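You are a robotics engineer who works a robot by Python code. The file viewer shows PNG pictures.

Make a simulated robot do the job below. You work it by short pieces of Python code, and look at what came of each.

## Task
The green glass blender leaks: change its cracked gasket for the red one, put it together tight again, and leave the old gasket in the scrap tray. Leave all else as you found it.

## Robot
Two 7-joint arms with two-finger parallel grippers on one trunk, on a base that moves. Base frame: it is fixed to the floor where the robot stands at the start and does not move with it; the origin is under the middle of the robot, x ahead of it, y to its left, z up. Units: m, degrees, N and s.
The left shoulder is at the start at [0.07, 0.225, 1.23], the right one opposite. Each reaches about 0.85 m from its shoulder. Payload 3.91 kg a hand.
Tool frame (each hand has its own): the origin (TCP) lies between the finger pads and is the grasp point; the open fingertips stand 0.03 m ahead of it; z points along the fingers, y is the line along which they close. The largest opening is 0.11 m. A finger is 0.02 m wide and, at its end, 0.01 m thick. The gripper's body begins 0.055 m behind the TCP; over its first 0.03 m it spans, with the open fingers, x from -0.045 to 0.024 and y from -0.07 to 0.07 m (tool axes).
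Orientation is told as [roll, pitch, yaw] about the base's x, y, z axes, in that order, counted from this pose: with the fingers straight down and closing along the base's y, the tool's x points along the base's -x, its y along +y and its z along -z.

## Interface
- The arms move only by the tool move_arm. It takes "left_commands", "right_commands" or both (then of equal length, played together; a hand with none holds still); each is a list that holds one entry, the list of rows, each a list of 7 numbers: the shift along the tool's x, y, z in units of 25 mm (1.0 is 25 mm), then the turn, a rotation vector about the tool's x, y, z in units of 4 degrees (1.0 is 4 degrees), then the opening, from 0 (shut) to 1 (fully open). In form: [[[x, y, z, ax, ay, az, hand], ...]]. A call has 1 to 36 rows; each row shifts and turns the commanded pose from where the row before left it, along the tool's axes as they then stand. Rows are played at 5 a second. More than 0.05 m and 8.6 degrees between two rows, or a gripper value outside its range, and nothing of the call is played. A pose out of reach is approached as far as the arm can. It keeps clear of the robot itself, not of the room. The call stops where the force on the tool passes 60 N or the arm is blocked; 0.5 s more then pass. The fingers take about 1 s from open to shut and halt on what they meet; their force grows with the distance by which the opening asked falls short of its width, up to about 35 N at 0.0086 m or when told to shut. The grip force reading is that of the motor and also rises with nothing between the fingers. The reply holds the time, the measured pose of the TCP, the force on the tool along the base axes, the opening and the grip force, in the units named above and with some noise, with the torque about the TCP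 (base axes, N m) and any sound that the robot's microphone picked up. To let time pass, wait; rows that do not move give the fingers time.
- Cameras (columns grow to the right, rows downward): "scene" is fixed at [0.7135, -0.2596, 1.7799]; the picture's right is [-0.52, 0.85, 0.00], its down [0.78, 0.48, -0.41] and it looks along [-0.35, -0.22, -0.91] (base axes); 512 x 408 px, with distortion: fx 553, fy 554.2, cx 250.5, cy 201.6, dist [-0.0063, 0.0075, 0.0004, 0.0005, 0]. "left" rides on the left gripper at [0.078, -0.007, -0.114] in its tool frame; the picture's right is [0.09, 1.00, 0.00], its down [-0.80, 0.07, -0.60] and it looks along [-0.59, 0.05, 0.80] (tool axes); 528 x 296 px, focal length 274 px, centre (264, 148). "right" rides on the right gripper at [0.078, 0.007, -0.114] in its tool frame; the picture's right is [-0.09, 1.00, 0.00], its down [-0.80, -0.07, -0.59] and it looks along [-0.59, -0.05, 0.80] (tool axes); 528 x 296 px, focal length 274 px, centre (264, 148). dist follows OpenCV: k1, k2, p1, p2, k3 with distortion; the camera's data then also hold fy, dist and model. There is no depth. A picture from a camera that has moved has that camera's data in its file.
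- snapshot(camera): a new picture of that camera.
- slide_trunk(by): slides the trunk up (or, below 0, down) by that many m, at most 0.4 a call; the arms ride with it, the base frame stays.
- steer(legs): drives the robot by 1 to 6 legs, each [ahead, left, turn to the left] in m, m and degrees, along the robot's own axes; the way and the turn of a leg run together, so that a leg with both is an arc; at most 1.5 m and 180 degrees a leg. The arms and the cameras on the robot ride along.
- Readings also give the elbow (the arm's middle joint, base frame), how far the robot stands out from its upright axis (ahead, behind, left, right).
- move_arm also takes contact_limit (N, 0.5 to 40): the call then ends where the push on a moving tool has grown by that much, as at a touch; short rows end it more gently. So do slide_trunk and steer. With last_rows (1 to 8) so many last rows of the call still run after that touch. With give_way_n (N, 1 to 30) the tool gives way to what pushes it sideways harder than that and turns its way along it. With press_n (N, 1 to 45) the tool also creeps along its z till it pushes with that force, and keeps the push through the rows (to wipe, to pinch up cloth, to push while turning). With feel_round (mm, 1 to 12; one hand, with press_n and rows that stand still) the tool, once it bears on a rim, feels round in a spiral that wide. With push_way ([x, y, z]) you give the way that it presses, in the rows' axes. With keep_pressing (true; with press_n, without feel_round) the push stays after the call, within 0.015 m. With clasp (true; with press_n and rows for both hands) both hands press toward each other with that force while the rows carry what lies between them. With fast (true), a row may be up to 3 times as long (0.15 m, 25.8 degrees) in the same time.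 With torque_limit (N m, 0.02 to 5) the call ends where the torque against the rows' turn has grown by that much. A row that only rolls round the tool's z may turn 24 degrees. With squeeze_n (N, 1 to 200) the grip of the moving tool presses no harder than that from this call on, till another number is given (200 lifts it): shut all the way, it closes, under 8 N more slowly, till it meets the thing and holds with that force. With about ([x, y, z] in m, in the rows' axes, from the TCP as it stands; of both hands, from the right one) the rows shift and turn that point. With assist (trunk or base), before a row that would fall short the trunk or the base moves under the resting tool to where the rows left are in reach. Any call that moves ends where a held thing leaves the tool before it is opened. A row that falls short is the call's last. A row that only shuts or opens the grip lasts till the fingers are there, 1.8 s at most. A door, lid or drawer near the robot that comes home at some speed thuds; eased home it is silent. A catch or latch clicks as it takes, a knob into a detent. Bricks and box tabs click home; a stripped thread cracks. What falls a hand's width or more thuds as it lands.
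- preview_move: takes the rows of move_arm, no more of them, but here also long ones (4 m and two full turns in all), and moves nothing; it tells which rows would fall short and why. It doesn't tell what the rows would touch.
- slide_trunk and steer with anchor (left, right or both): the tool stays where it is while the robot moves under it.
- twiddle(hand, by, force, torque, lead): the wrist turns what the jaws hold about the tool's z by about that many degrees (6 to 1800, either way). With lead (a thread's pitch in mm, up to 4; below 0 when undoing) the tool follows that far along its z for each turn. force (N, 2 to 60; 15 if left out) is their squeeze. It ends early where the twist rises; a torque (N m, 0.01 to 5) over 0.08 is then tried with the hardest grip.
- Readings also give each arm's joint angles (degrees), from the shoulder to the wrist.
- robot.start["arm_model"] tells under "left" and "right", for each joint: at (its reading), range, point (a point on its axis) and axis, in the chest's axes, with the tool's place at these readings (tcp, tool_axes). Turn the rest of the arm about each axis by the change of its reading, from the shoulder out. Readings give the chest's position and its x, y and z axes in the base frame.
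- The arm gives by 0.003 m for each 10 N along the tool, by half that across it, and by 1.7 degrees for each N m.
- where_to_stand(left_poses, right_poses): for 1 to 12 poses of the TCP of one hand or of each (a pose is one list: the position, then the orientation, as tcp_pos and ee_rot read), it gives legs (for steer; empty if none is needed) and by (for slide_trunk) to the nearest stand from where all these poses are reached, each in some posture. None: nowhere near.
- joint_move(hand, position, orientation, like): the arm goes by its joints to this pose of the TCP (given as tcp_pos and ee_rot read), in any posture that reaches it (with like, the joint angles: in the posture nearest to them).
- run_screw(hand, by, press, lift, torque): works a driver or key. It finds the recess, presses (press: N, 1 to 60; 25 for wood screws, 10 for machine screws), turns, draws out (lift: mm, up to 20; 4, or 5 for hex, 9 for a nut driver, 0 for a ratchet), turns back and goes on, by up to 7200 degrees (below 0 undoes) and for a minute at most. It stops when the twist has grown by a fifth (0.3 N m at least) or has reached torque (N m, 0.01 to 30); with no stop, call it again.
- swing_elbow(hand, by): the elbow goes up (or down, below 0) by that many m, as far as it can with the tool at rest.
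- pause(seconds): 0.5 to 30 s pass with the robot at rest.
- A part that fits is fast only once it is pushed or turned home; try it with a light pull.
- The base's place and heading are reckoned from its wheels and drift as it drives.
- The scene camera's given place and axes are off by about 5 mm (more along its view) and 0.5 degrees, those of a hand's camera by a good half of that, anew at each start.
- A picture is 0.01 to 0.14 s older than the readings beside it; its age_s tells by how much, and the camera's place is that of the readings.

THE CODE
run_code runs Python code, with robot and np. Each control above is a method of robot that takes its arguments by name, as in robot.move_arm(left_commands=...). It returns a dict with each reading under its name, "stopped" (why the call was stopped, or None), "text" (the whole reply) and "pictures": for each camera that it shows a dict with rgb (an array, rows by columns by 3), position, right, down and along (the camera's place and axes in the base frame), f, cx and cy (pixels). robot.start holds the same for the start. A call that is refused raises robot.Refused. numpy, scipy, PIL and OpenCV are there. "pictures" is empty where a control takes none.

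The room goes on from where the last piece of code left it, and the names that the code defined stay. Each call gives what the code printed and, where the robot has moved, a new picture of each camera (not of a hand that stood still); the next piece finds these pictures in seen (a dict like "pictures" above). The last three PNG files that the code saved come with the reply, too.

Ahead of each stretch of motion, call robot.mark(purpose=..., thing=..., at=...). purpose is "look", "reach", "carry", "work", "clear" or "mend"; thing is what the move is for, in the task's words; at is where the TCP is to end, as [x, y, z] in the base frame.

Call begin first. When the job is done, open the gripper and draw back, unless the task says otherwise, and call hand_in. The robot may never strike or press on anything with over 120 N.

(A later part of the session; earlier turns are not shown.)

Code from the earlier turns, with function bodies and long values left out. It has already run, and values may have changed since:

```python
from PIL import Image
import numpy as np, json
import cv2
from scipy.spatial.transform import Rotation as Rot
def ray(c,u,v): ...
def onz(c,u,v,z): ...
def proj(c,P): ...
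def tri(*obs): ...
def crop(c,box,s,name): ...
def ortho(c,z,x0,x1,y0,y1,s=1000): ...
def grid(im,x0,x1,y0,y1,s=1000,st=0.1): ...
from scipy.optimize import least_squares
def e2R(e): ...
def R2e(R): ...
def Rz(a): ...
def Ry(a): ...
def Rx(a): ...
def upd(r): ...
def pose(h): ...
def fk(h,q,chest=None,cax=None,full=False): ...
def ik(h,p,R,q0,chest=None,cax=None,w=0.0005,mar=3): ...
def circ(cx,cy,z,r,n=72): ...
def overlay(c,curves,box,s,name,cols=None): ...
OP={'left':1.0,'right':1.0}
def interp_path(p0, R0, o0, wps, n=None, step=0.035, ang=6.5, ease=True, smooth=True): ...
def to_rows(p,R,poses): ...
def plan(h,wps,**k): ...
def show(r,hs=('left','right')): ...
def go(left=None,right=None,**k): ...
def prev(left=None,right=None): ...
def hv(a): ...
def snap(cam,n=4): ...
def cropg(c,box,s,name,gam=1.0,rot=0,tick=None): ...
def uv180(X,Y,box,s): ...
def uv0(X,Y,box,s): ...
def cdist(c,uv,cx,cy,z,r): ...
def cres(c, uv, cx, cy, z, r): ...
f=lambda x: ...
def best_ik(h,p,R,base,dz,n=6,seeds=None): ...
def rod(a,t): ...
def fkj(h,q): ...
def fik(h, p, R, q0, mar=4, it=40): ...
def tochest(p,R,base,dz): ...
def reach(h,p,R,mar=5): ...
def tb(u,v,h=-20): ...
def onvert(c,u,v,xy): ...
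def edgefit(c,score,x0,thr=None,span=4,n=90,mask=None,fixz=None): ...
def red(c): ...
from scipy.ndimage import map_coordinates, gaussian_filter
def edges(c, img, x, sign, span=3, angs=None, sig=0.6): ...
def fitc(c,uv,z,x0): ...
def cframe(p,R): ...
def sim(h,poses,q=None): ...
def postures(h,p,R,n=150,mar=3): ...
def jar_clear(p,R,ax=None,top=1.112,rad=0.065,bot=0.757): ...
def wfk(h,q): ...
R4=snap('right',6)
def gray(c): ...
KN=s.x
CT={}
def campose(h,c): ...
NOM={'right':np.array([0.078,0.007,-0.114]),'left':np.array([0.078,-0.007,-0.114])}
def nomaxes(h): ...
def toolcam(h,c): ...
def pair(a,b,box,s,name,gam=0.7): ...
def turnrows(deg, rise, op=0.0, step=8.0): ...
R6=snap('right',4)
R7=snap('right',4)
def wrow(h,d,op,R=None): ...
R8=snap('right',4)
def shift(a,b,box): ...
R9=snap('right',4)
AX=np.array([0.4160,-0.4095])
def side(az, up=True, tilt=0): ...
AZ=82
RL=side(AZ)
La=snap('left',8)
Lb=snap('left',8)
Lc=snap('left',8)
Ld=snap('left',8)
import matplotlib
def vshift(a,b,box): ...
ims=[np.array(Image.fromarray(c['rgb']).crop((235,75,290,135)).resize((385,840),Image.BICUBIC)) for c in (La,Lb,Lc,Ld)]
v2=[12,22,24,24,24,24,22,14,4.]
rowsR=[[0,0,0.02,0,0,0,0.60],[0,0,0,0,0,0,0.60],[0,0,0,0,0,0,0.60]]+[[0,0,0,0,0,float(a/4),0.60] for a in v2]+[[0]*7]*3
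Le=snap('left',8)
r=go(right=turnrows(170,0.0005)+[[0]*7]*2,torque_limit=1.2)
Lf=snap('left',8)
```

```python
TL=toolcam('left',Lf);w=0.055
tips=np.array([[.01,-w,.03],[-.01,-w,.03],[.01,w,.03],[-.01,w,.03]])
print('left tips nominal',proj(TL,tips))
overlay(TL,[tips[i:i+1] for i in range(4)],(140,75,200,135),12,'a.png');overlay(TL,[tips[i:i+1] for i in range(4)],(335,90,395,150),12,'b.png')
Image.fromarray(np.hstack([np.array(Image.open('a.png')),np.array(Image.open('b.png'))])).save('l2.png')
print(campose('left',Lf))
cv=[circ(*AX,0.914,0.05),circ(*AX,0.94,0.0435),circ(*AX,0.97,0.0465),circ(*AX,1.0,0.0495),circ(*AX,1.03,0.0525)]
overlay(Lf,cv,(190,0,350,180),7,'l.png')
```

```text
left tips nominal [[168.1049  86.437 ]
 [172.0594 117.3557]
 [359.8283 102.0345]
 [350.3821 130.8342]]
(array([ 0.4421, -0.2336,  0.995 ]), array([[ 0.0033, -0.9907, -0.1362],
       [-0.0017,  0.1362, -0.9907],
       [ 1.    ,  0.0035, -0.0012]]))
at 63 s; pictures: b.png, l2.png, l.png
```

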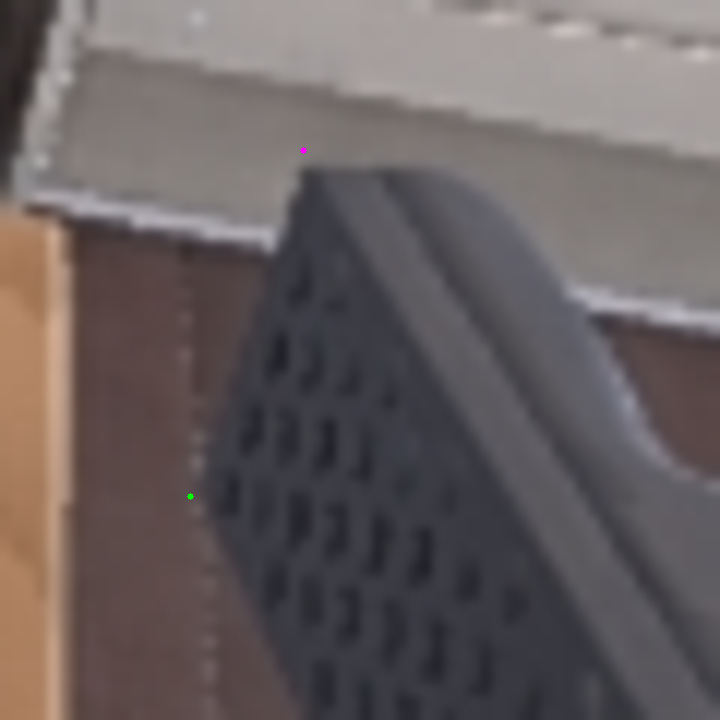

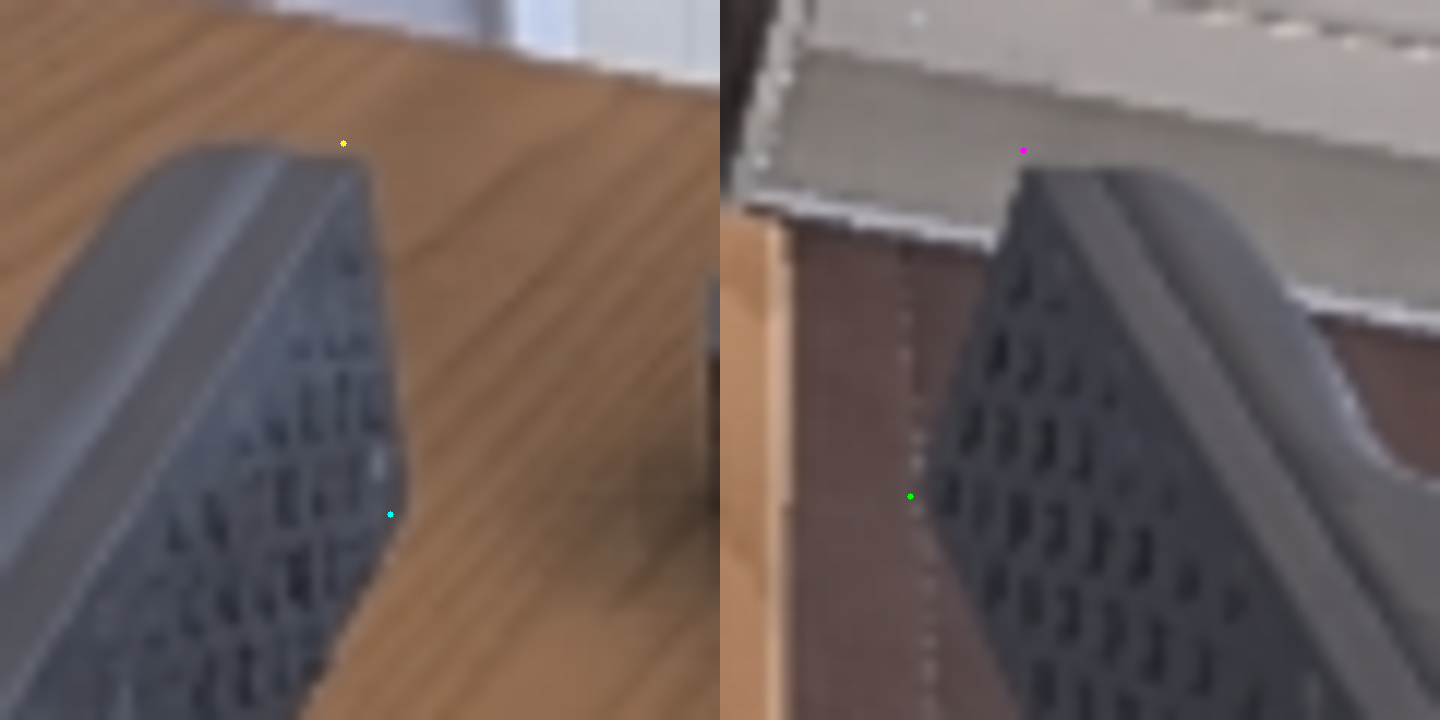

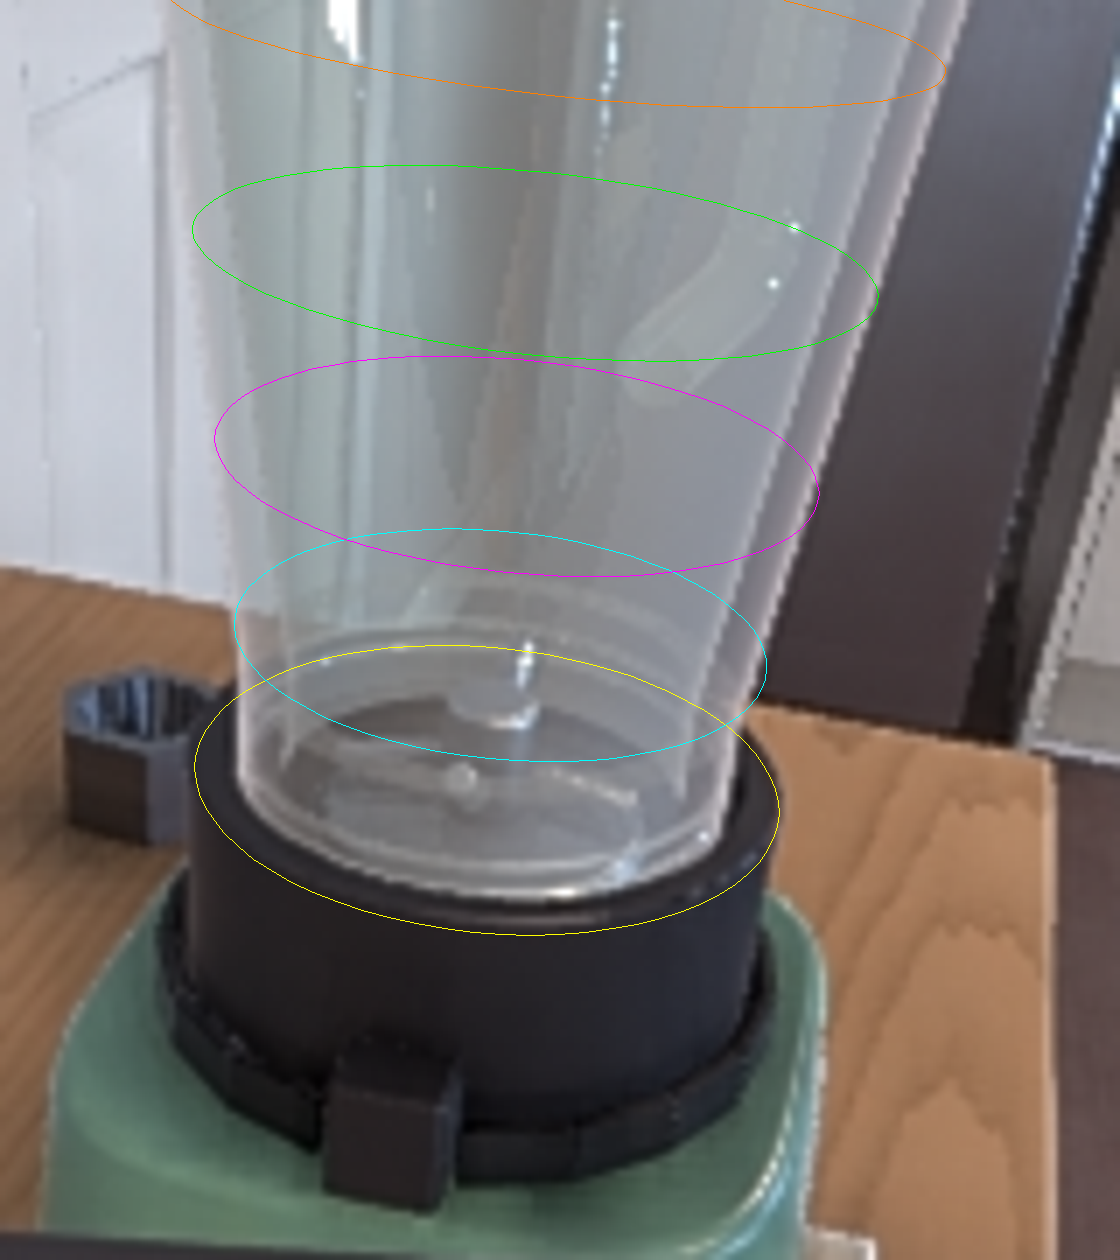

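```python
ZG=0.993
pG=np.r_[AX,ZG]+0.012*hv(AZ)+0.0008*hv(AZ-90)
p0,Rr=campose('left',Lf)
ps=interp_path(p0,Rr,1.0,[(pG+0.045*hv(AZ),RL,1.0)],n=8)
rowsL=to_rows(p0,Rr,ps)
pr,Rq=pose('right')
ps=interp_path(pr,Rq,0.62,[(np.r_[AX,1.22],Rq,0.55)],n=6)
rowsR=[[0,0,0,0,0,0,0.62]]*2+to_rows(pr,Rq,ps)
for x in rowsR[2:5]: x[6]=0.62
prev(left=rowsL,right=rowsR)
robot.mark(purpose="reach",thing="blender jar (by its body)",at=[float(x) for x in pG])
r=go(left=rowsL,right=rowsR)
Lg=snap('left',6);R11=snap('right',6)
overlay(Lg,[circ(*AX,z,0.0435+(z-0.94)*0.108) for z in (0.97,0.993,1.02)],(130,0,400,190),5,'l.png')
```

```text
every row is in reach
t 65.9 stopped: None
left [0.4232, -0.3518, 0.9942] [-97.7, 89.9, -15.9] F [-1.2, 0.1, 0.1] T [0.02, -0.01, 0.02] w 0.1102 g 0.1 q [66.3, 59.2, -118.4, 127.9, 24.0, 14.3, -129.8]
right [0.4162, -0.4084, 1.22] [0.0, 0.0, -29.9] F [-0.2, -1.2, 0.3] T [0.01, 0.01, 0.0] w 0.0607 g 0.0 q [162.0, 25.0, -117.7, 116.8, -66.7, 59.7, -172.5]
  > left joints allow a turn about the tool's z of: [40.0, -310.0]
  > right joints allow a turn about the tool's z of: [350.0, 0.0]
at 66 s; pictures: scene, right, left, l.png
```

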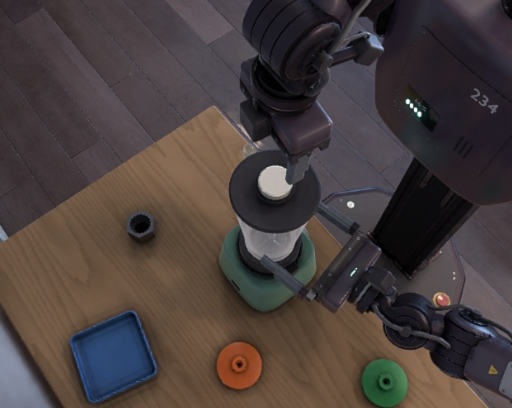

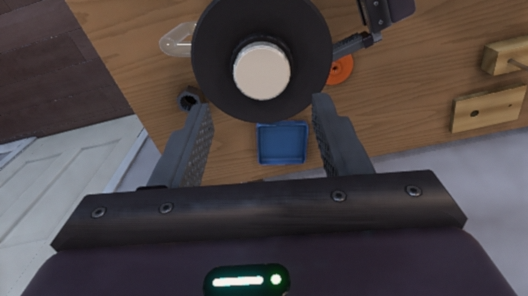

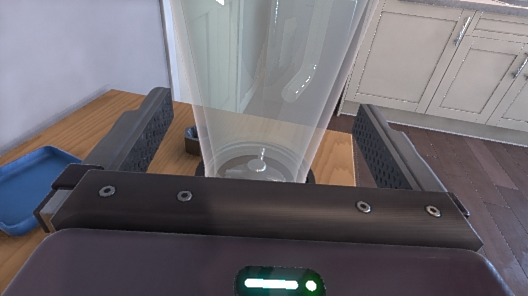

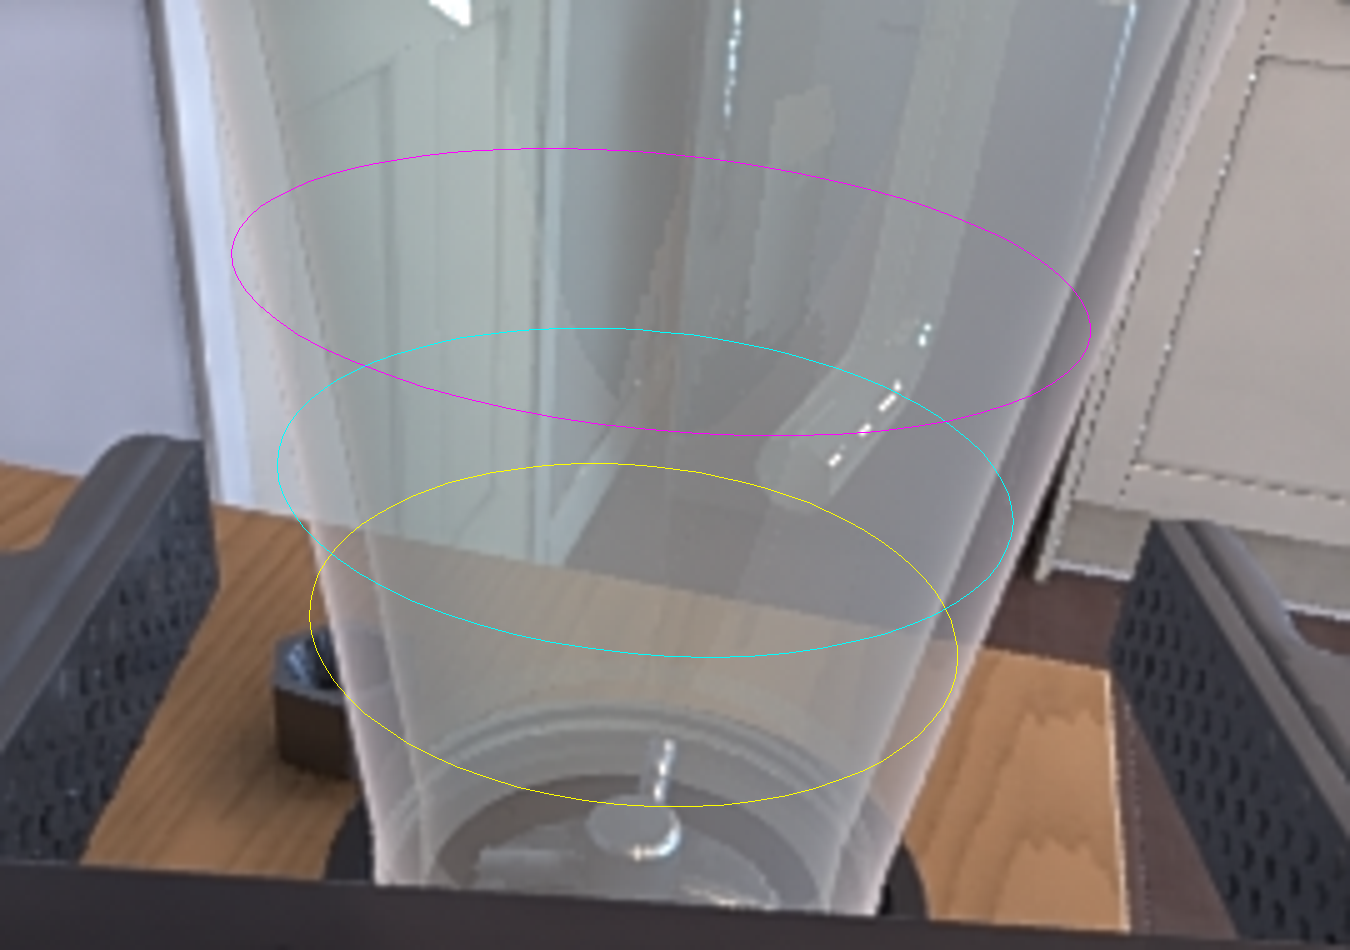

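```python
TL=toolcam('left',Lg)
def lateral(T,uvL,uvR,zax):
    a=[]
    for u,v in (uvL,uvR):
        p,d=ray(T,u,v);a.append(np.arctan2(d[1],d[2]))
    m=np.mean(a);dist=(zax-p[2])/np.cos(m);return p[1]+dist*np.sin(m),dist*np.sin(abs(a[1]-a[0])/2)
y,rr=lateral(TL,uv0(288,465,(130,0),5),uv0(1022,520,(130,0),5),0.057);print(y,rr)
dy=y-0.0007
rows=[[0,dy/0.025*f,0.045/0.025*f,0,0,0,1.0] for f in (0.3,0.3,0.25,0.15)]
r=go(left=rows,contact_limit=5)
if r['stopped'] is None:
    r=go(left=[[0]*7]*4);print(r.get('left_mean force'))
Lh=snap('left',6);Sh=snap('scene',6)
cropg(Sh,(205,130,375,325),6,'s.png',0.7)
```

```text
-0.0017983491708467268 0.04831267470848585
t 68.7 stopped: None
left [0.4211, -0.3955, 0.9921] [-90.0, 89.9, -8.1] F [1.1, -0.7, -0.1] T [-0.01, 0.01, -0.02] w 0.1102 g 0.1 q [64.7, 50.1, -114.8, 123.9, 24.4, 8.6, -128.0]
  > left joints allow a turn about the tool's z of: [50.0, -310.0]
t 70.1 stopped: None
left [0.4196, -0.3959, 0.9919] [-120.9, 89.9, -39.2] F [-2.7, -0.2, 1.3] T [0.02, -0.04, 0.01] w 0.1013 g 35.5 q [64.6, 50.2, -114.8, 123.9, 24.4, 8.7, -128.0]
  > left joints allow a turn about the tool's z of: [50.0, -310.0]
[-2.02, 0.39, 0.83]
at 70 s; pictures: scene, left, s.png
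```

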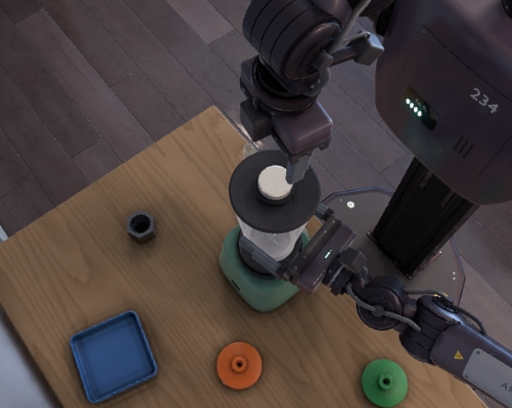

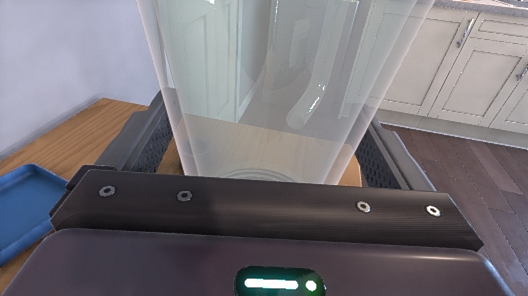

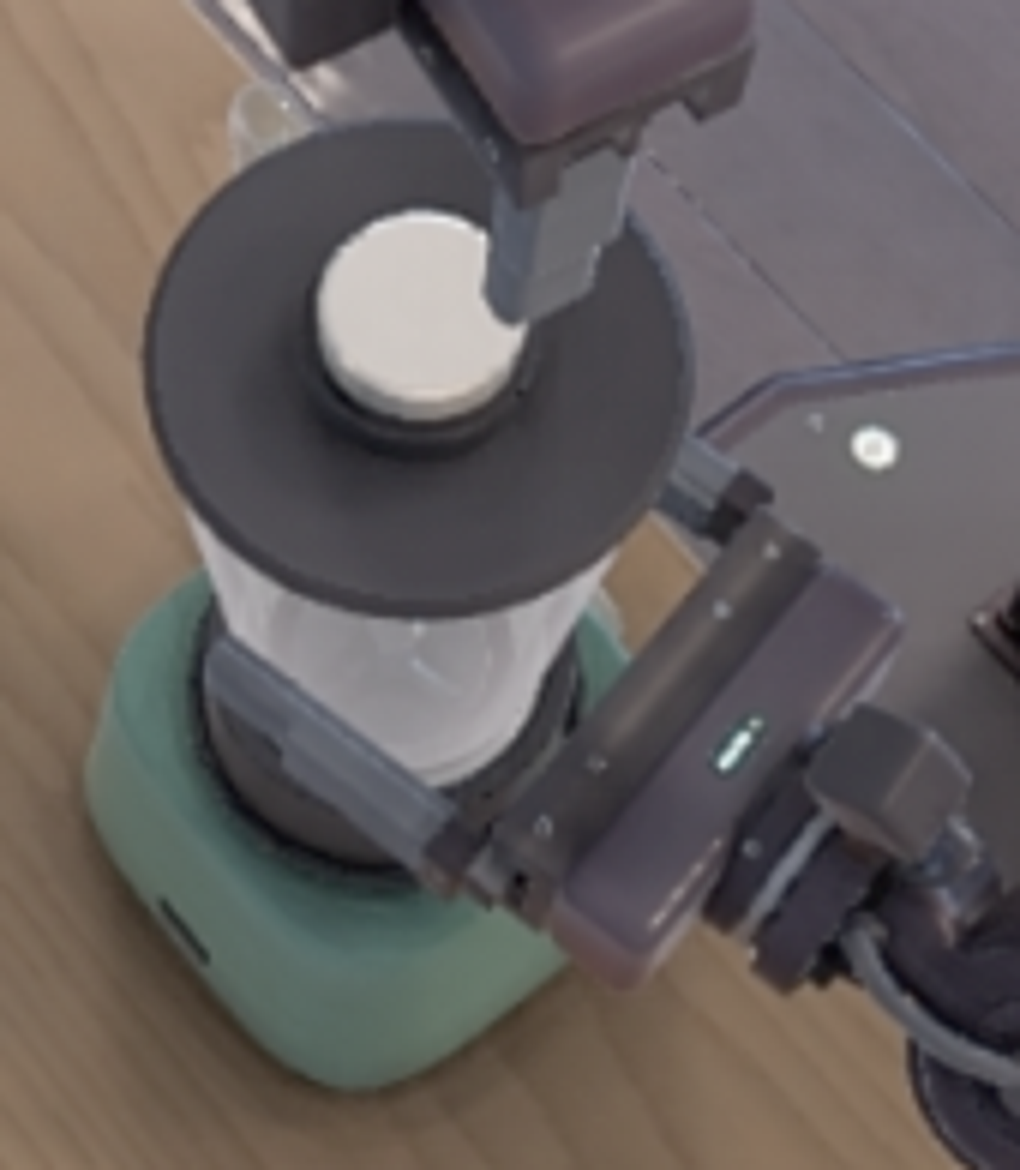

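```python
CMD={'left':[np.array([0.4203,-0.3957,0.992]),RL.copy()],'right':[np.array([0.4162,-0.4088,1.220]),e2R([0,0,-30])]}
PG=CMD['left'][0].copy()
def cplan(h,wps,**k):
    p,R=CMD[h];return to_rows(p,R,interp_path(p,R,OP[h],wps,**k))
def advance(h,rows):
    p,R=CMD[h];p=p.copy()
    for x in rows:
        p=p+R@np.array(x[:3])*0.025;R=R@Rot.from_rotvec(np.radians(np.array(x[3:6])*4)).as_matrix()
    CMD[h]=[p,R]
def mv(left=None,right=None,**k):
    r=go(left=left,right=right,**k)
    for h,rows in (('left',left),('right',right)):
        if rows is None: continue
        if r['stopped'] is None and 'press_n' not in k: advance(h,rows)
        else: CMD[h]=list(pose(h))
        p,R=pose(h);print('  ',h,'cmd',CMD[h][0],'meas-cmd mm',np.round((p-CMD[h][0])*1000,1),'ang',np.round(np.degrees(Rot.from_matrix(R@CMD[h][1].T).as_rotvec()),1),'meanF',r.get(h+'_mean force'))
    return r
def hold(h,n=2,op=None): return [[0,0,0,0,0,0,OP[h] if op is None else op]]*n
robot.mark(purpose="carry",thing="blender jar (off its collar, to the table)",at=[0.65,-0.19,0.85])
r=mv(left=cplan('left',[(PG+[0,0,0.014],RL,0)],n=4)+hold('left',2),contact_limit=22)
Si=snap('scene',8)
print('collar',shift(Sh,Si,(236,238,250,266)),'lid',shift(Sh,Si,(228,170,250,222)))
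pair(Sh,Si,(215,140,335,300),6,'s.png',0.6)
```

```text
t 72.4 stopped: None
left [0.4196, -0.3956, 1.0083] [68.1, 89.8, 150.0] F [-2.6, 1.1, -2.5] T [0.05, 0.12, -0.07] w 0.1009 g 35.1 q [66.0, 51.3, -113.7, 126.1, 22.9, 7.1, -126.7]
  > left joints allow a turn about the tool's z of: [50.0, -310.0]
   left cmd [ 0.4203 -0.3957  1.006 ] meas-cmd mm [-0.7  0.1  2.3] ang [ 0.1  0.2 -0.1] meanF [-1.5, -0.1, -3.22]
collar [-1.3759 -3.0537  0.9019] lid [29.3542 -5.6369  0.8279]
at 72 s; pictures: scene, left, s.png
```

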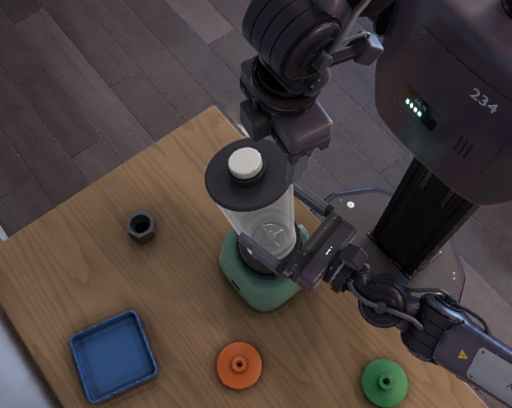

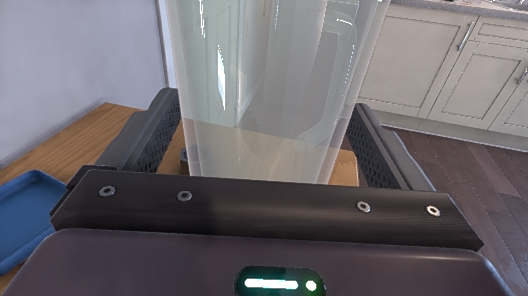

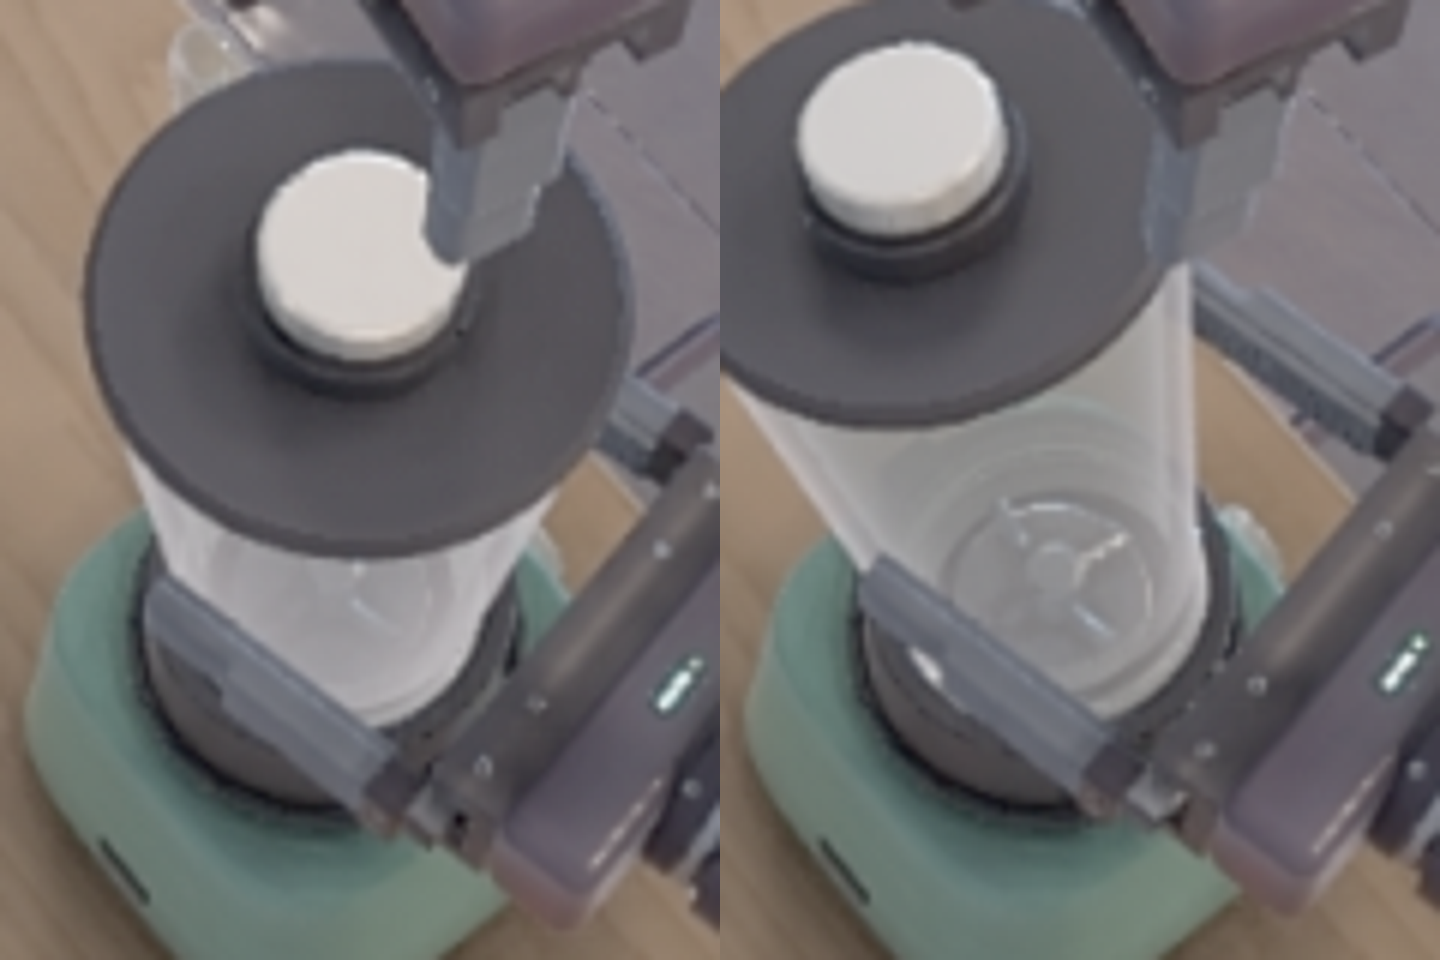

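```python
R12=snap('right',6);Li=snap('left',6)
cropg(R12,(100,0,420,190),4.5,'r.png',0.6)
cropg(Li,(100,0,420,200),4.5,'l.png',0.8)
cropg(Si,(195,125,335,300),7,'s.png',0.6)
```

```text
at 72 s; pictures: r.png, l.png, s.png
```

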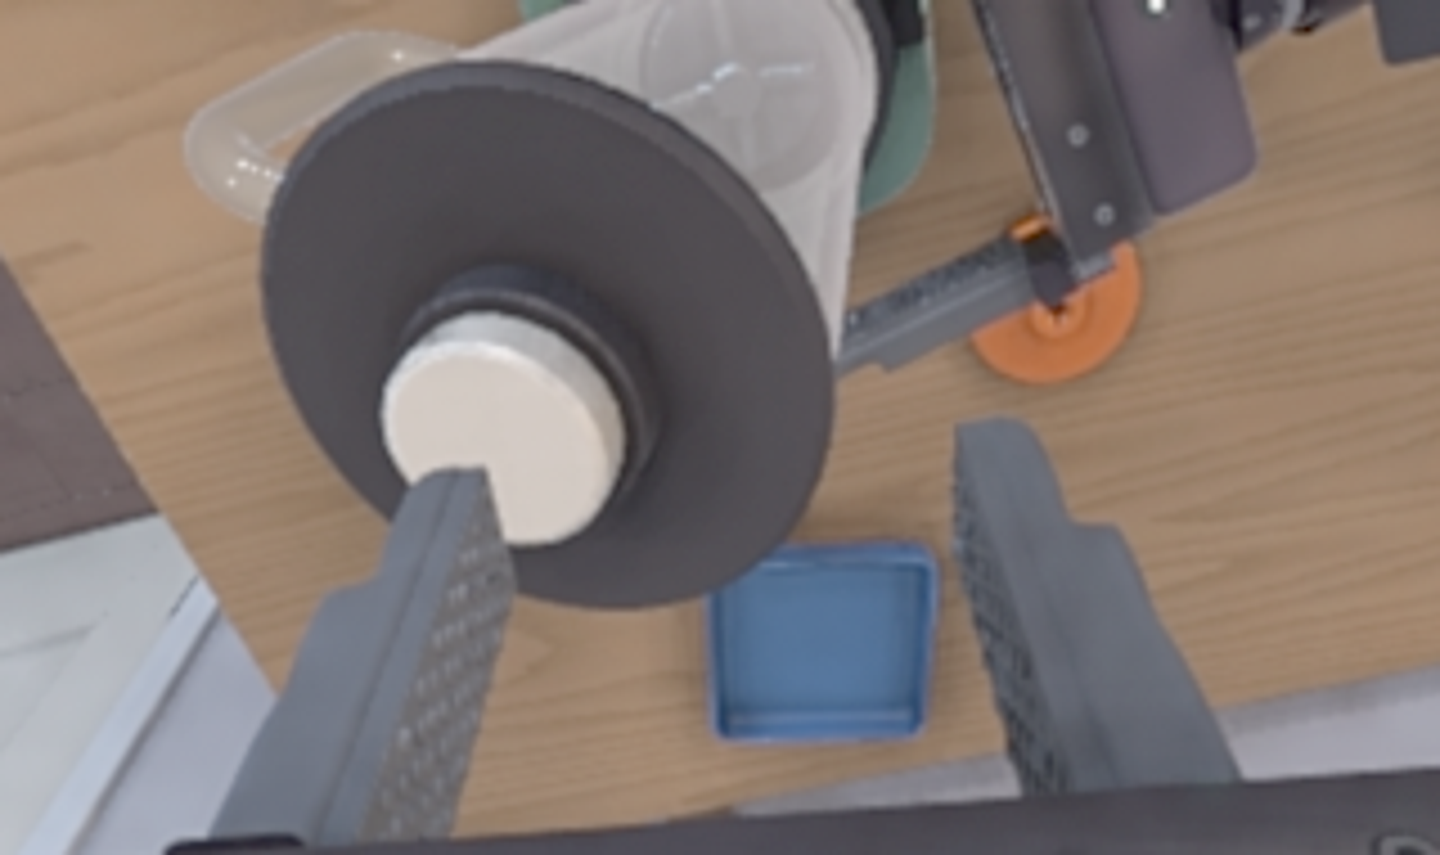

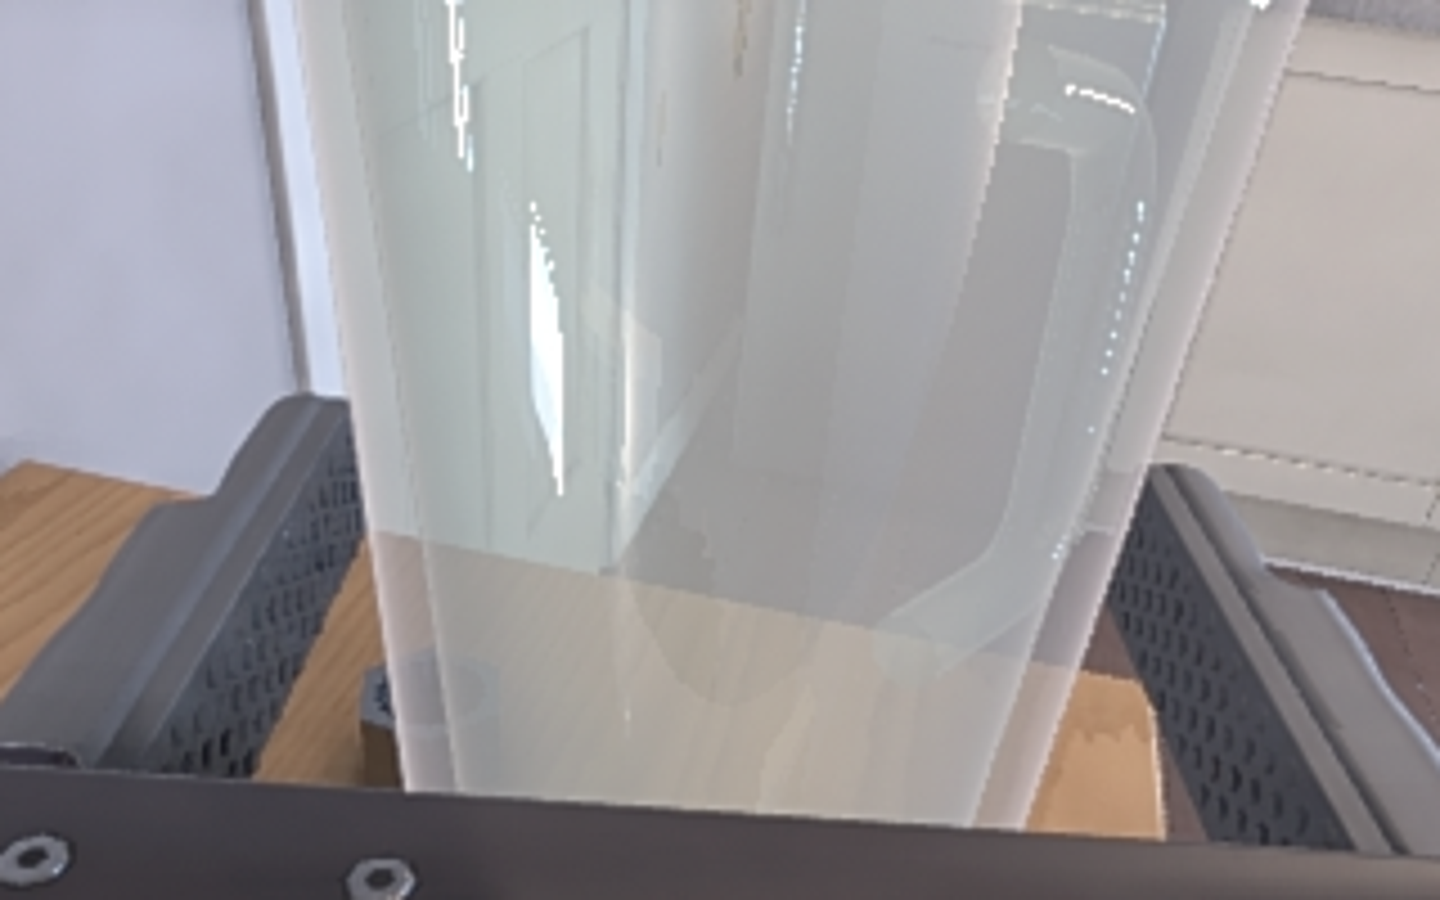

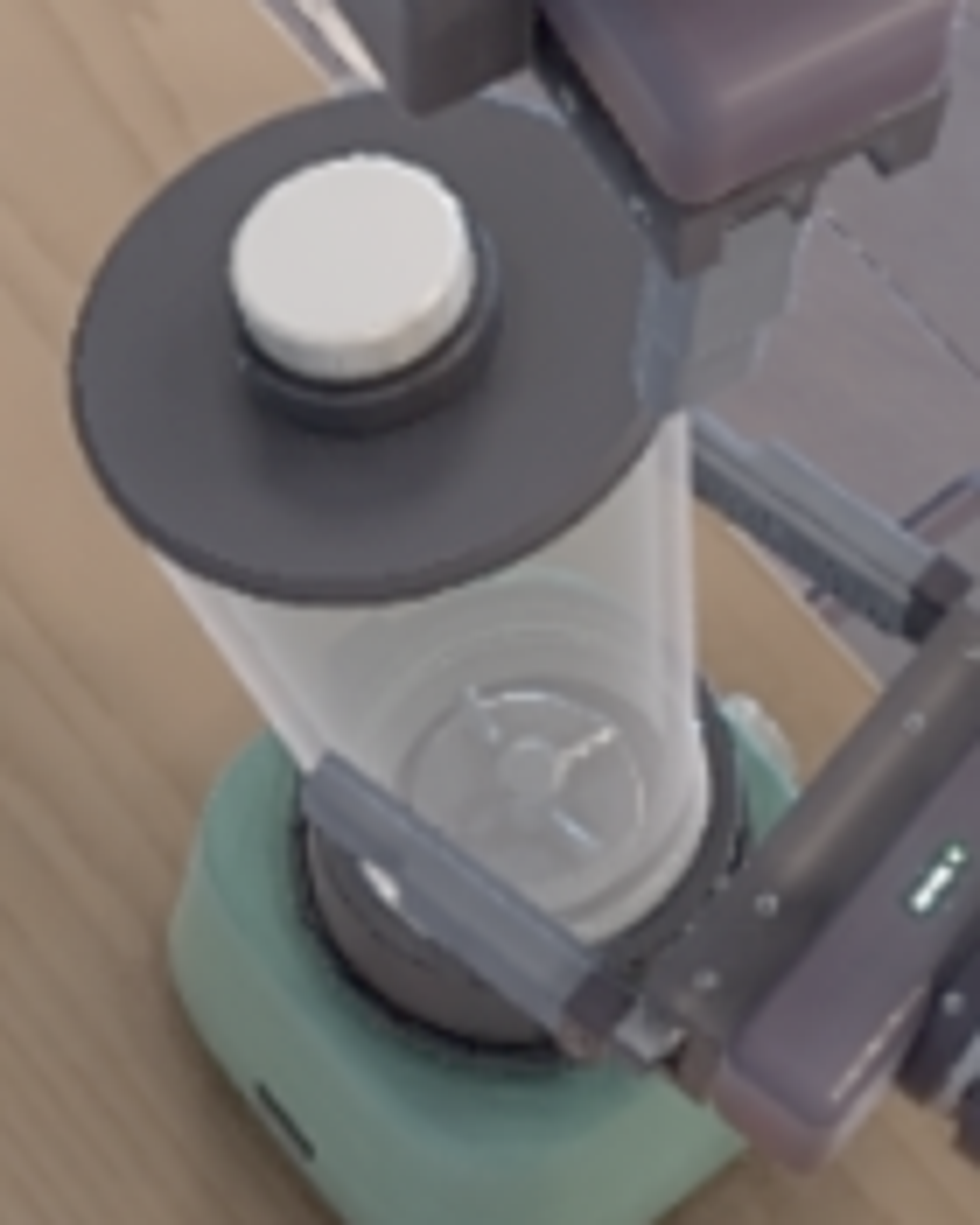

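```python
# register the scene camera to the present robot frame with the upright jar
kS=uv0(423,305,(205,130),6)
kR=tri((Sh,*kS),(R11,261.5,72.5));print(kR)
p,d=ray(Sh,*kS);K0=np.r_[AX,1.1215];off=K0-(p+d*((K0-p)@d));print('scene offset',off)
SOFF=off
def sc(c):
    d=dict(c);d['position']=c['position']+SOFF;return d
print('R11 knob',onz(R11,261.5,72.5,1.1215))
def circ3(c0,n,r,N=180):
    n=n/np.linalg.norm(n);a=np.cross(n,[1,0,0]);a/=np.linalg.norm(a);b=np.cross(n,a);t=np.linspace(0,2*np.pi,N+1)
    return c0+r*(np.outer(np.cos(t),a)+np.outer(np.sin(t),b))
def pres(c,uv,P):
    q=proj(c,P).astype(np.float32);return np.array([cv2.pointPolygonTest(q*100,(float(u)*100,float(v)*100),True)/100 for u,v in uv])
def rj(z): return 0.0435+(z-0.946)*0.108   # radius at upright height z (unscrewed)
def conedist(c,uv,K,n):
    # distance of view rays from the cone's surface; K knob top, n axis
    out=[]
    for u,v in uv:
        p,d=ray(c,u,v);w=np.cross(d,n);w/=np.linalg.norm(w);dist=abs((K-p)@w)
        A=np.stack([d,-n,w],1);t=np.linalg.solve(A,K-p);out.append(dist-0.0005-rj(1.1215+t[1]))
    return np.array(out)
lidR=[uv0(*q,(100,0),4.5) for q in [(262,280),(300,430),(620,608),(760,565),(834,400),(370,520)]]
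lidS=[uv0(*q,(195,125),7) for q in [(70,370),(130,215),(250,115),(100,480)]]
silL=[uv0(*q,(100,0),4.5) for q in [(300,10),(335,300),(370,560),(402,780),(1305,10),(1205,300),(1120,560),(1032,815)]]
silS=[uv0(*q,(195,125),7) for q in [(160,565),(290,770),(692,450),(697,680)]]
kR12=uv0(497,443,(100,0),4.5);kSi=uv0(352,250,(195,125),7)
def f(x):
    K=x[:3];n=np.array([x[3],x[4],1]);n/=np.linalg.norm(n)
    Lc_=circ3(K-0.0265*n,n,0.0611)
    return np.r_[(proj(R12,K)[0]-kR12),(proj(sc(Si),K)[0]-kSi),pres(R12,lidR,Lc_),pres(sc(Si),lidS,Lc_),conedist(Li,silL,K,n)*1200,conedist(sc(Si),silS,K,n)*600]
s=least_squares(f,[0.41,-0.455,1.125,-0.02,-0.25],diff_step=1e-3,x_scale=[.001]*3+[.01]*2);print(s.x,np.round(s.fun,1))
K=s.x[:3];n=np.r_[s.x[3:],1];n/=np.linalg.norm(n);print('tilt',np.degrees(np.arccos(n[2])),'az',np.degrees(np.arctan2(n[1],n[0])))
p,R=CMD['left']
for zz in (0.90,0.914,0.97,0.99,1.0,1.01): 
    X=K-(1.1215-zz)*n;print(zz,X,'tool',R.T@(X-p))
print('check upright',conedist(Lg,[uv0(288,465,(130,0),5),uv0(1022,520,(130,0),5)],np.r_[AX,1.1215],np.array([0,0,1.])))
```

```text
(array([ 0.4161, -0.4083,  1.1204]), [0.0045, 0.0045])
scene offset [-0.0004 -0.0057  0.0014]
R11 knob [ 0.416  -0.4127  1.1215]
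[ 0.4092 -0.4624  1.1216 -0.0314 -0.2564] [-0.5  0.6 -0.8 -2.1  1.  -1.5 -0.1 -0.6  0.9 -2.6 -1.  -0.1 -0.4 -1.9 -1.  -0.1  0.4  0.5  1.7  1.2  1.3  0.8  2.5  4.1  1.8  1.1]
tilt 14.48498514058845 az -96.98881245066288
0.9 [ 0.4159 -0.4074  0.9071] tool [-0.0989  0.0027  0.0122]
0.914 [ 0.4155 -0.4108  0.9207] tool [-0.0853  0.0027  0.0157]
0.97 [ 0.4138 -0.4247  0.9749] tool [-0.0311  0.0024  0.0297]
0.99 [ 0.4132 -0.4297  0.9942] tool [-0.0118  0.0023  0.0347]
1.0 [ 0.4129 -0.4322  1.0039] tool [-0.0021  0.0023  0.0372]
1.01 [ 0.4126 -0.4347  1.0136] tool [0.0076 0.0022 0.0397]
check upright [-0.0013  0.0006]
at 72 s; pictures: none, as the robot has not moved
```

```python
def fit_tool_circle(T,img,x0,r,sign,angs,span=5):
    e=edges(T,img,[*x0,r],sign,span=span,angs=angs)
    s=least_squares(lambda x:cres(T,e,*x,r),np.array(x0)+1e-4,x_scale=.001,loss='soft_l1',f_scale=.3,jac=lambda x:np.stack([(cres(T,e,*(x+d*2e-4),r)-cres(T,e,*(x-d*2e-4),r))/4e-4 for d in np.eye(3)],1))
    return s.x,float(np.abs(s.fun).mean())
for nm,c,z in (('R6',R6,0.008),('R7',R7,0.008),('R8',R8,0.008),('R9',R9,0.008),('R11',R11,0.098)):
    T=toolcam('right',c);print(nm,fit_tool_circle(T,gray(c),[0,-0.002,z],KN[3],-1,np.arange(95,270,5)))
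```

```text
R6 (array([-0.0041, -0.0021,  0.0121]), 0.3905381226700493)
R7 (array([-0.0049, -0.0021,  0.0131]), 0.3253281261017228)
R8 (array([-0.0031, -0.002 ,  0.011 ]), 0.4335350285346121)
R9 (array([-0.0017, -0.002 ,  0.0093]), 0.39505784441476993)
R11 (array([-0.0014, -0.0022,  0.0914]), 0.10215196303518276)
at 72 s; pictures: none, as the robot has not moved
```

```python
CT['right']=(NOM['right']+np.array([0.0012,0.0021,0]),nomaxes('right'))
def tilted(n,yaw):
    n=n/np.linalg.norm(n);ax=np.cross([0,0,1],n);s=np.linalg.norm(ax)
    return (Rot.from_rotvec(ax/s*np.arcsin(s)).as_matrix() if s>1e-9 else np.eye(3))@e2R([0,0,yaw])
Kc=K+CMD['right'][1]@np.array([0.0015,0.002,0])
Rt=tilted(n,-45);pt=Kc+0.045*n
rows=cplan('right',[(pt,Rt,0.72)],n=8);prev(right=rows)
print(sim('right',interp_path(*CMD['right'],0.6,[(pt,Rt,0.7),(Kc+0.008*n,Rt,0.7),(np.r_[AX,1.13],e2R([0,0,-45]),0.7)]))[-3:])
robot.mark(purpose="mend",thing="blender jar (leaning; secure it by the knob)",at=[float(x) for x in Kc+0.008*n])
r=mv(right=rows+hold('right',1,0.72))
R13=snap('right',6);Sj=snap('scene',6);Lj=snap('left',4)
print('jar moved?',shift(Si,Sj,(204,165,235,205)),r['left_wrist_force'],r['left_gripper_width'])
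cropg(R13,(130,0,400,200),5,'r.png',0.6)
```

```text
every row is in reach
[(array([ 155.9053,   34.9297, -128.3901,  127.5078,  -53.8334,   45.2266, -154.2378]), np.float64(2.1534866002478462e-05)), (array([ 155.2459,   28.6652, -125.0018,  126.4645,  -54.246 ,   45.5313, -149.9211]), np.float64(1.539599255949311e-05)), (array([ 154.9491,   25.4886, -123.3498,  125.6597,  -54.5359,   45.8918, -147.9151]), np.float64(2.7374464242446812e-06))]
t 75.0 stopped: None
right [0.4071, -0.4695, 1.166] [11.5, 8.5, -43.8] F [0.2, 0.5, -0.9] T [0.0, 0.01, -0.01] w 0.0795 g 0.0 q [153.3, 47.9, -122.0, 124.8, -66.2, 49.4, -165.7]
  > right joints allow a turn about the tool's z of: [340.0, -10.0]
   right cmd [ 0.4075 -0.4711  1.1651] meas-cmd mm [-0.4  1.6  0.9] ang [-0.3 -0.3  0.3] meanF None
jar moved? [-0.2249 -0.3239  1.0687] [-1.3, 0.4, -2.8] 0.1009
at 75 s; pictures: scene, right, left, r.png
```

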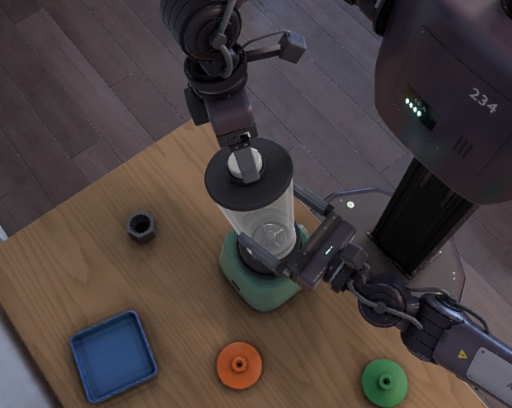

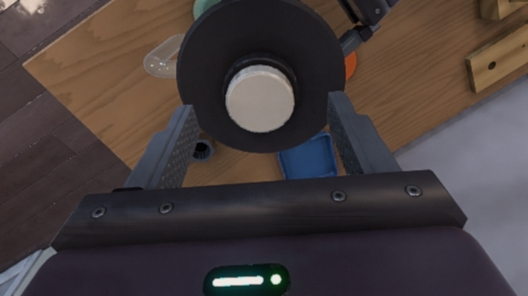

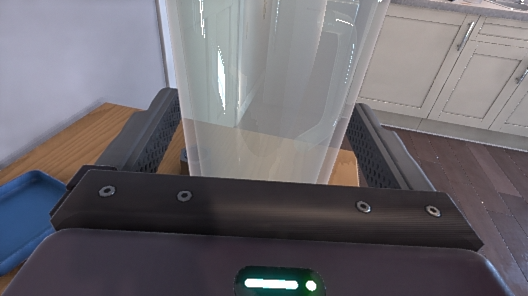

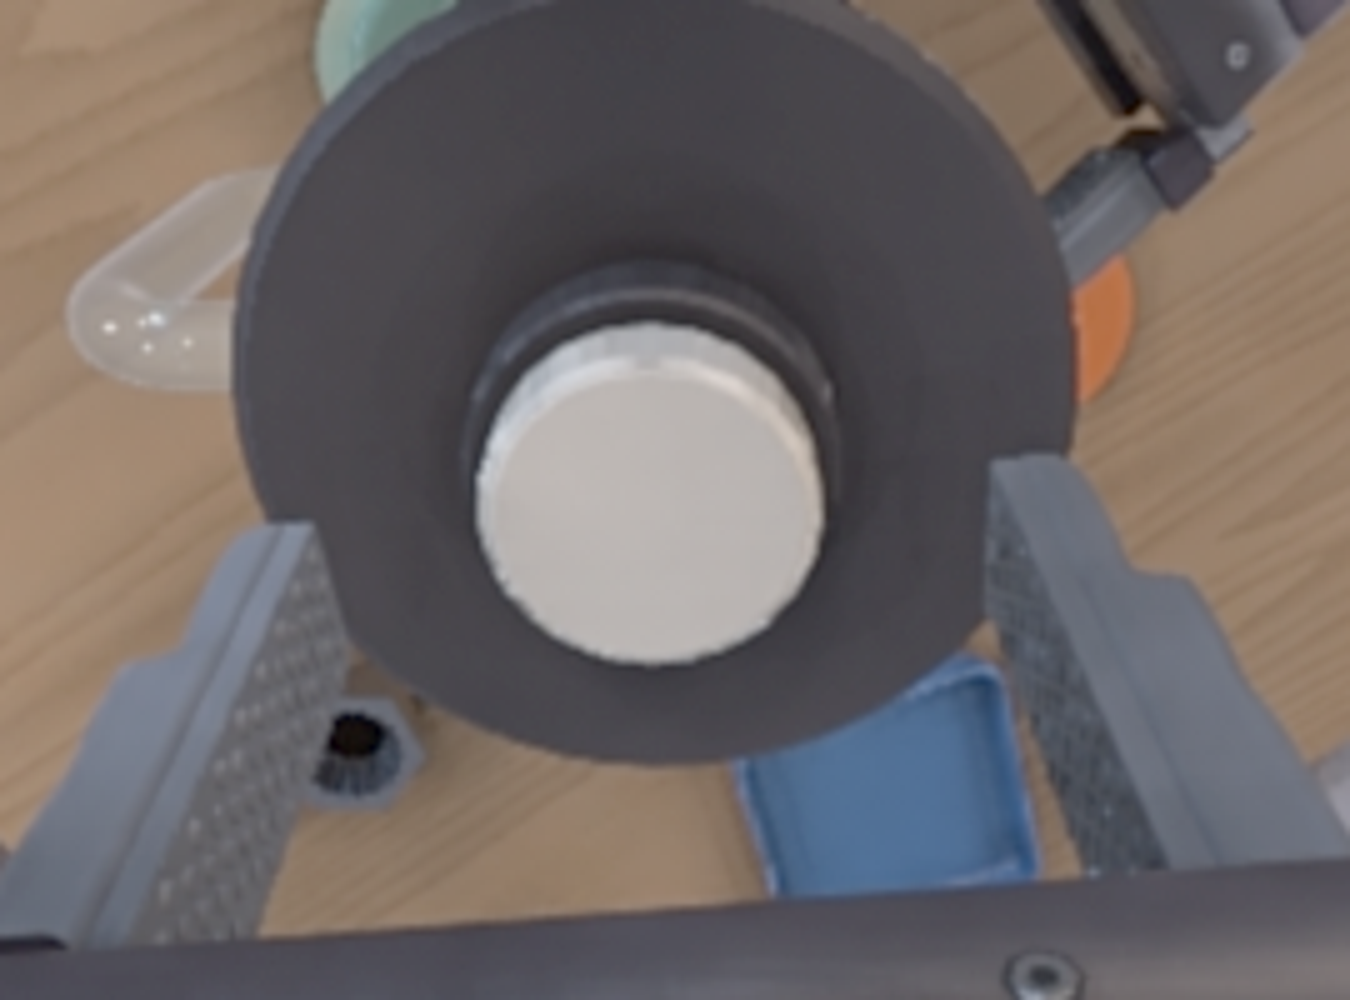

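```python
def lidfit(c,z,angs=None):
    T=toolcam('right',c);g=gray(c)
    a=np.r_[np.arange(40,100,4),np.arange(160,204,4),np.arange(262,322,4)] if angs is None else angs
    return fit_tool_circle(T,g,[0,0,z],0.0611,1,a,span=6)
for nm,c,z in (('R4',R4,0.082),('R6',R6,0.035),('R7',R7,0.035),('R8',R8,0.035),('R9',R9,0.035),('R11',R11,0.124),('R13',R13,0.075)): print(nm,lidfit(c,z))
for nm,c,z in (('R4',R4,0.055),('R13',R13,0.048)):
    T=toolcam('right',c);print(nm,fit_tool_circle(T,gray(c),[0,0,z],0.0225,-1,np.arange(95,270,5)))
```

```text
R4 (array([ 0.0009, -0.003 ,  0.0811]), 0.11412555971355993)
R6 (array([-0.0004,  0.    ,  0.0357]), 0.33147570886306743)
R7 (array([-0.0003, -0.    ,  0.036 ]), 0.5079853824386632)
R8 (array([-0.0003, -0.    ,  0.0357]), 0.4032126016945613)
R9 (array([-0.0002, -0.    ,  0.0358]), 0.42764836893377195)
R11 (array([-0.0022, -0.0003,  0.1212]), 0.1906356027319611)
R13 (array([-0.0034, -0.0007,  0.0739]), 0.2315391285236464)
R4 (array([ 0.0012, -0.003 ,  0.0555]), 0.09157154086743857)
R13 (array([-0.0036, -0.0011,  0.0483]), 0.1304793876452765)
at 75 s; pictures: none, as the robot has not moved
```

```python
d=np.array([-0.0028,-0.0007,0.037])/0.025
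rows=[[float(d[0]*a),float(d[1]*a),float(d[2]*b),0,0,0,o] for a,b,o in ((.6,.25,.70),(.4,.35,.66),(0,.27,.64),(0,.13,.62))]
r=mv(right=rows,contact_limit=3)
if r['stopped'] is None:
    r=mv(right=[[0]*7]*4);print(r['left_wrist_force'],r.get('left_mean force'),r['left_gripper_width'])
R14=snap('right',4);print(lidfit(R14,0.036))
```

```text
t 77.2 stopped: None
right [0.4096, -0.4631, 1.1302] [11.9, 8.6, -43.9] F [0.0, -0.5, -0.3] T [0.02, 0.0, -0.01] w 0.0685 g 0.0 q [148.3, 48.5, -122.4, 127.8, -62.4, 43.1, -162.7]
  > right joints allow a turn about the tool's z of: [340.0, -10.0]
   right cmd [ 0.4101 -0.4643  1.1287] meas-cmd mm [-0.5  1.2  1.5] ang [ 0.1 -0.5  0.1] meanF None
t 78.8 stopped: None
right [0.4092, -0.4628, 1.13] [11.6, 8.8, -44.0] F [-0.2, -0.2, -0.4] T [-0.03, 0.01, 0.03] w 0.0532 g 34.5 q [148.2, 48.4, -122.3, 127.7, -62.5, 43.3, -162.6]
  > right joints allow a turn about the tool's z of: [340.0, -10.0]
   right cmd [ 0.4101 -0.4643  1.1287] meas-cmd mm [-0.9  1.5  1.3] ang [ 0.  -0.1  0.1] meanF [-0.83, -0.46, 0.16]
[-1.4, 1.1, -2.6] [-1.37, 1.06, -2.3] 0.1009
(array([-0.0018,  0.0003,  0.0373]), 0.28230609714480315)
at 79 s; pictures: scene, right, left
```

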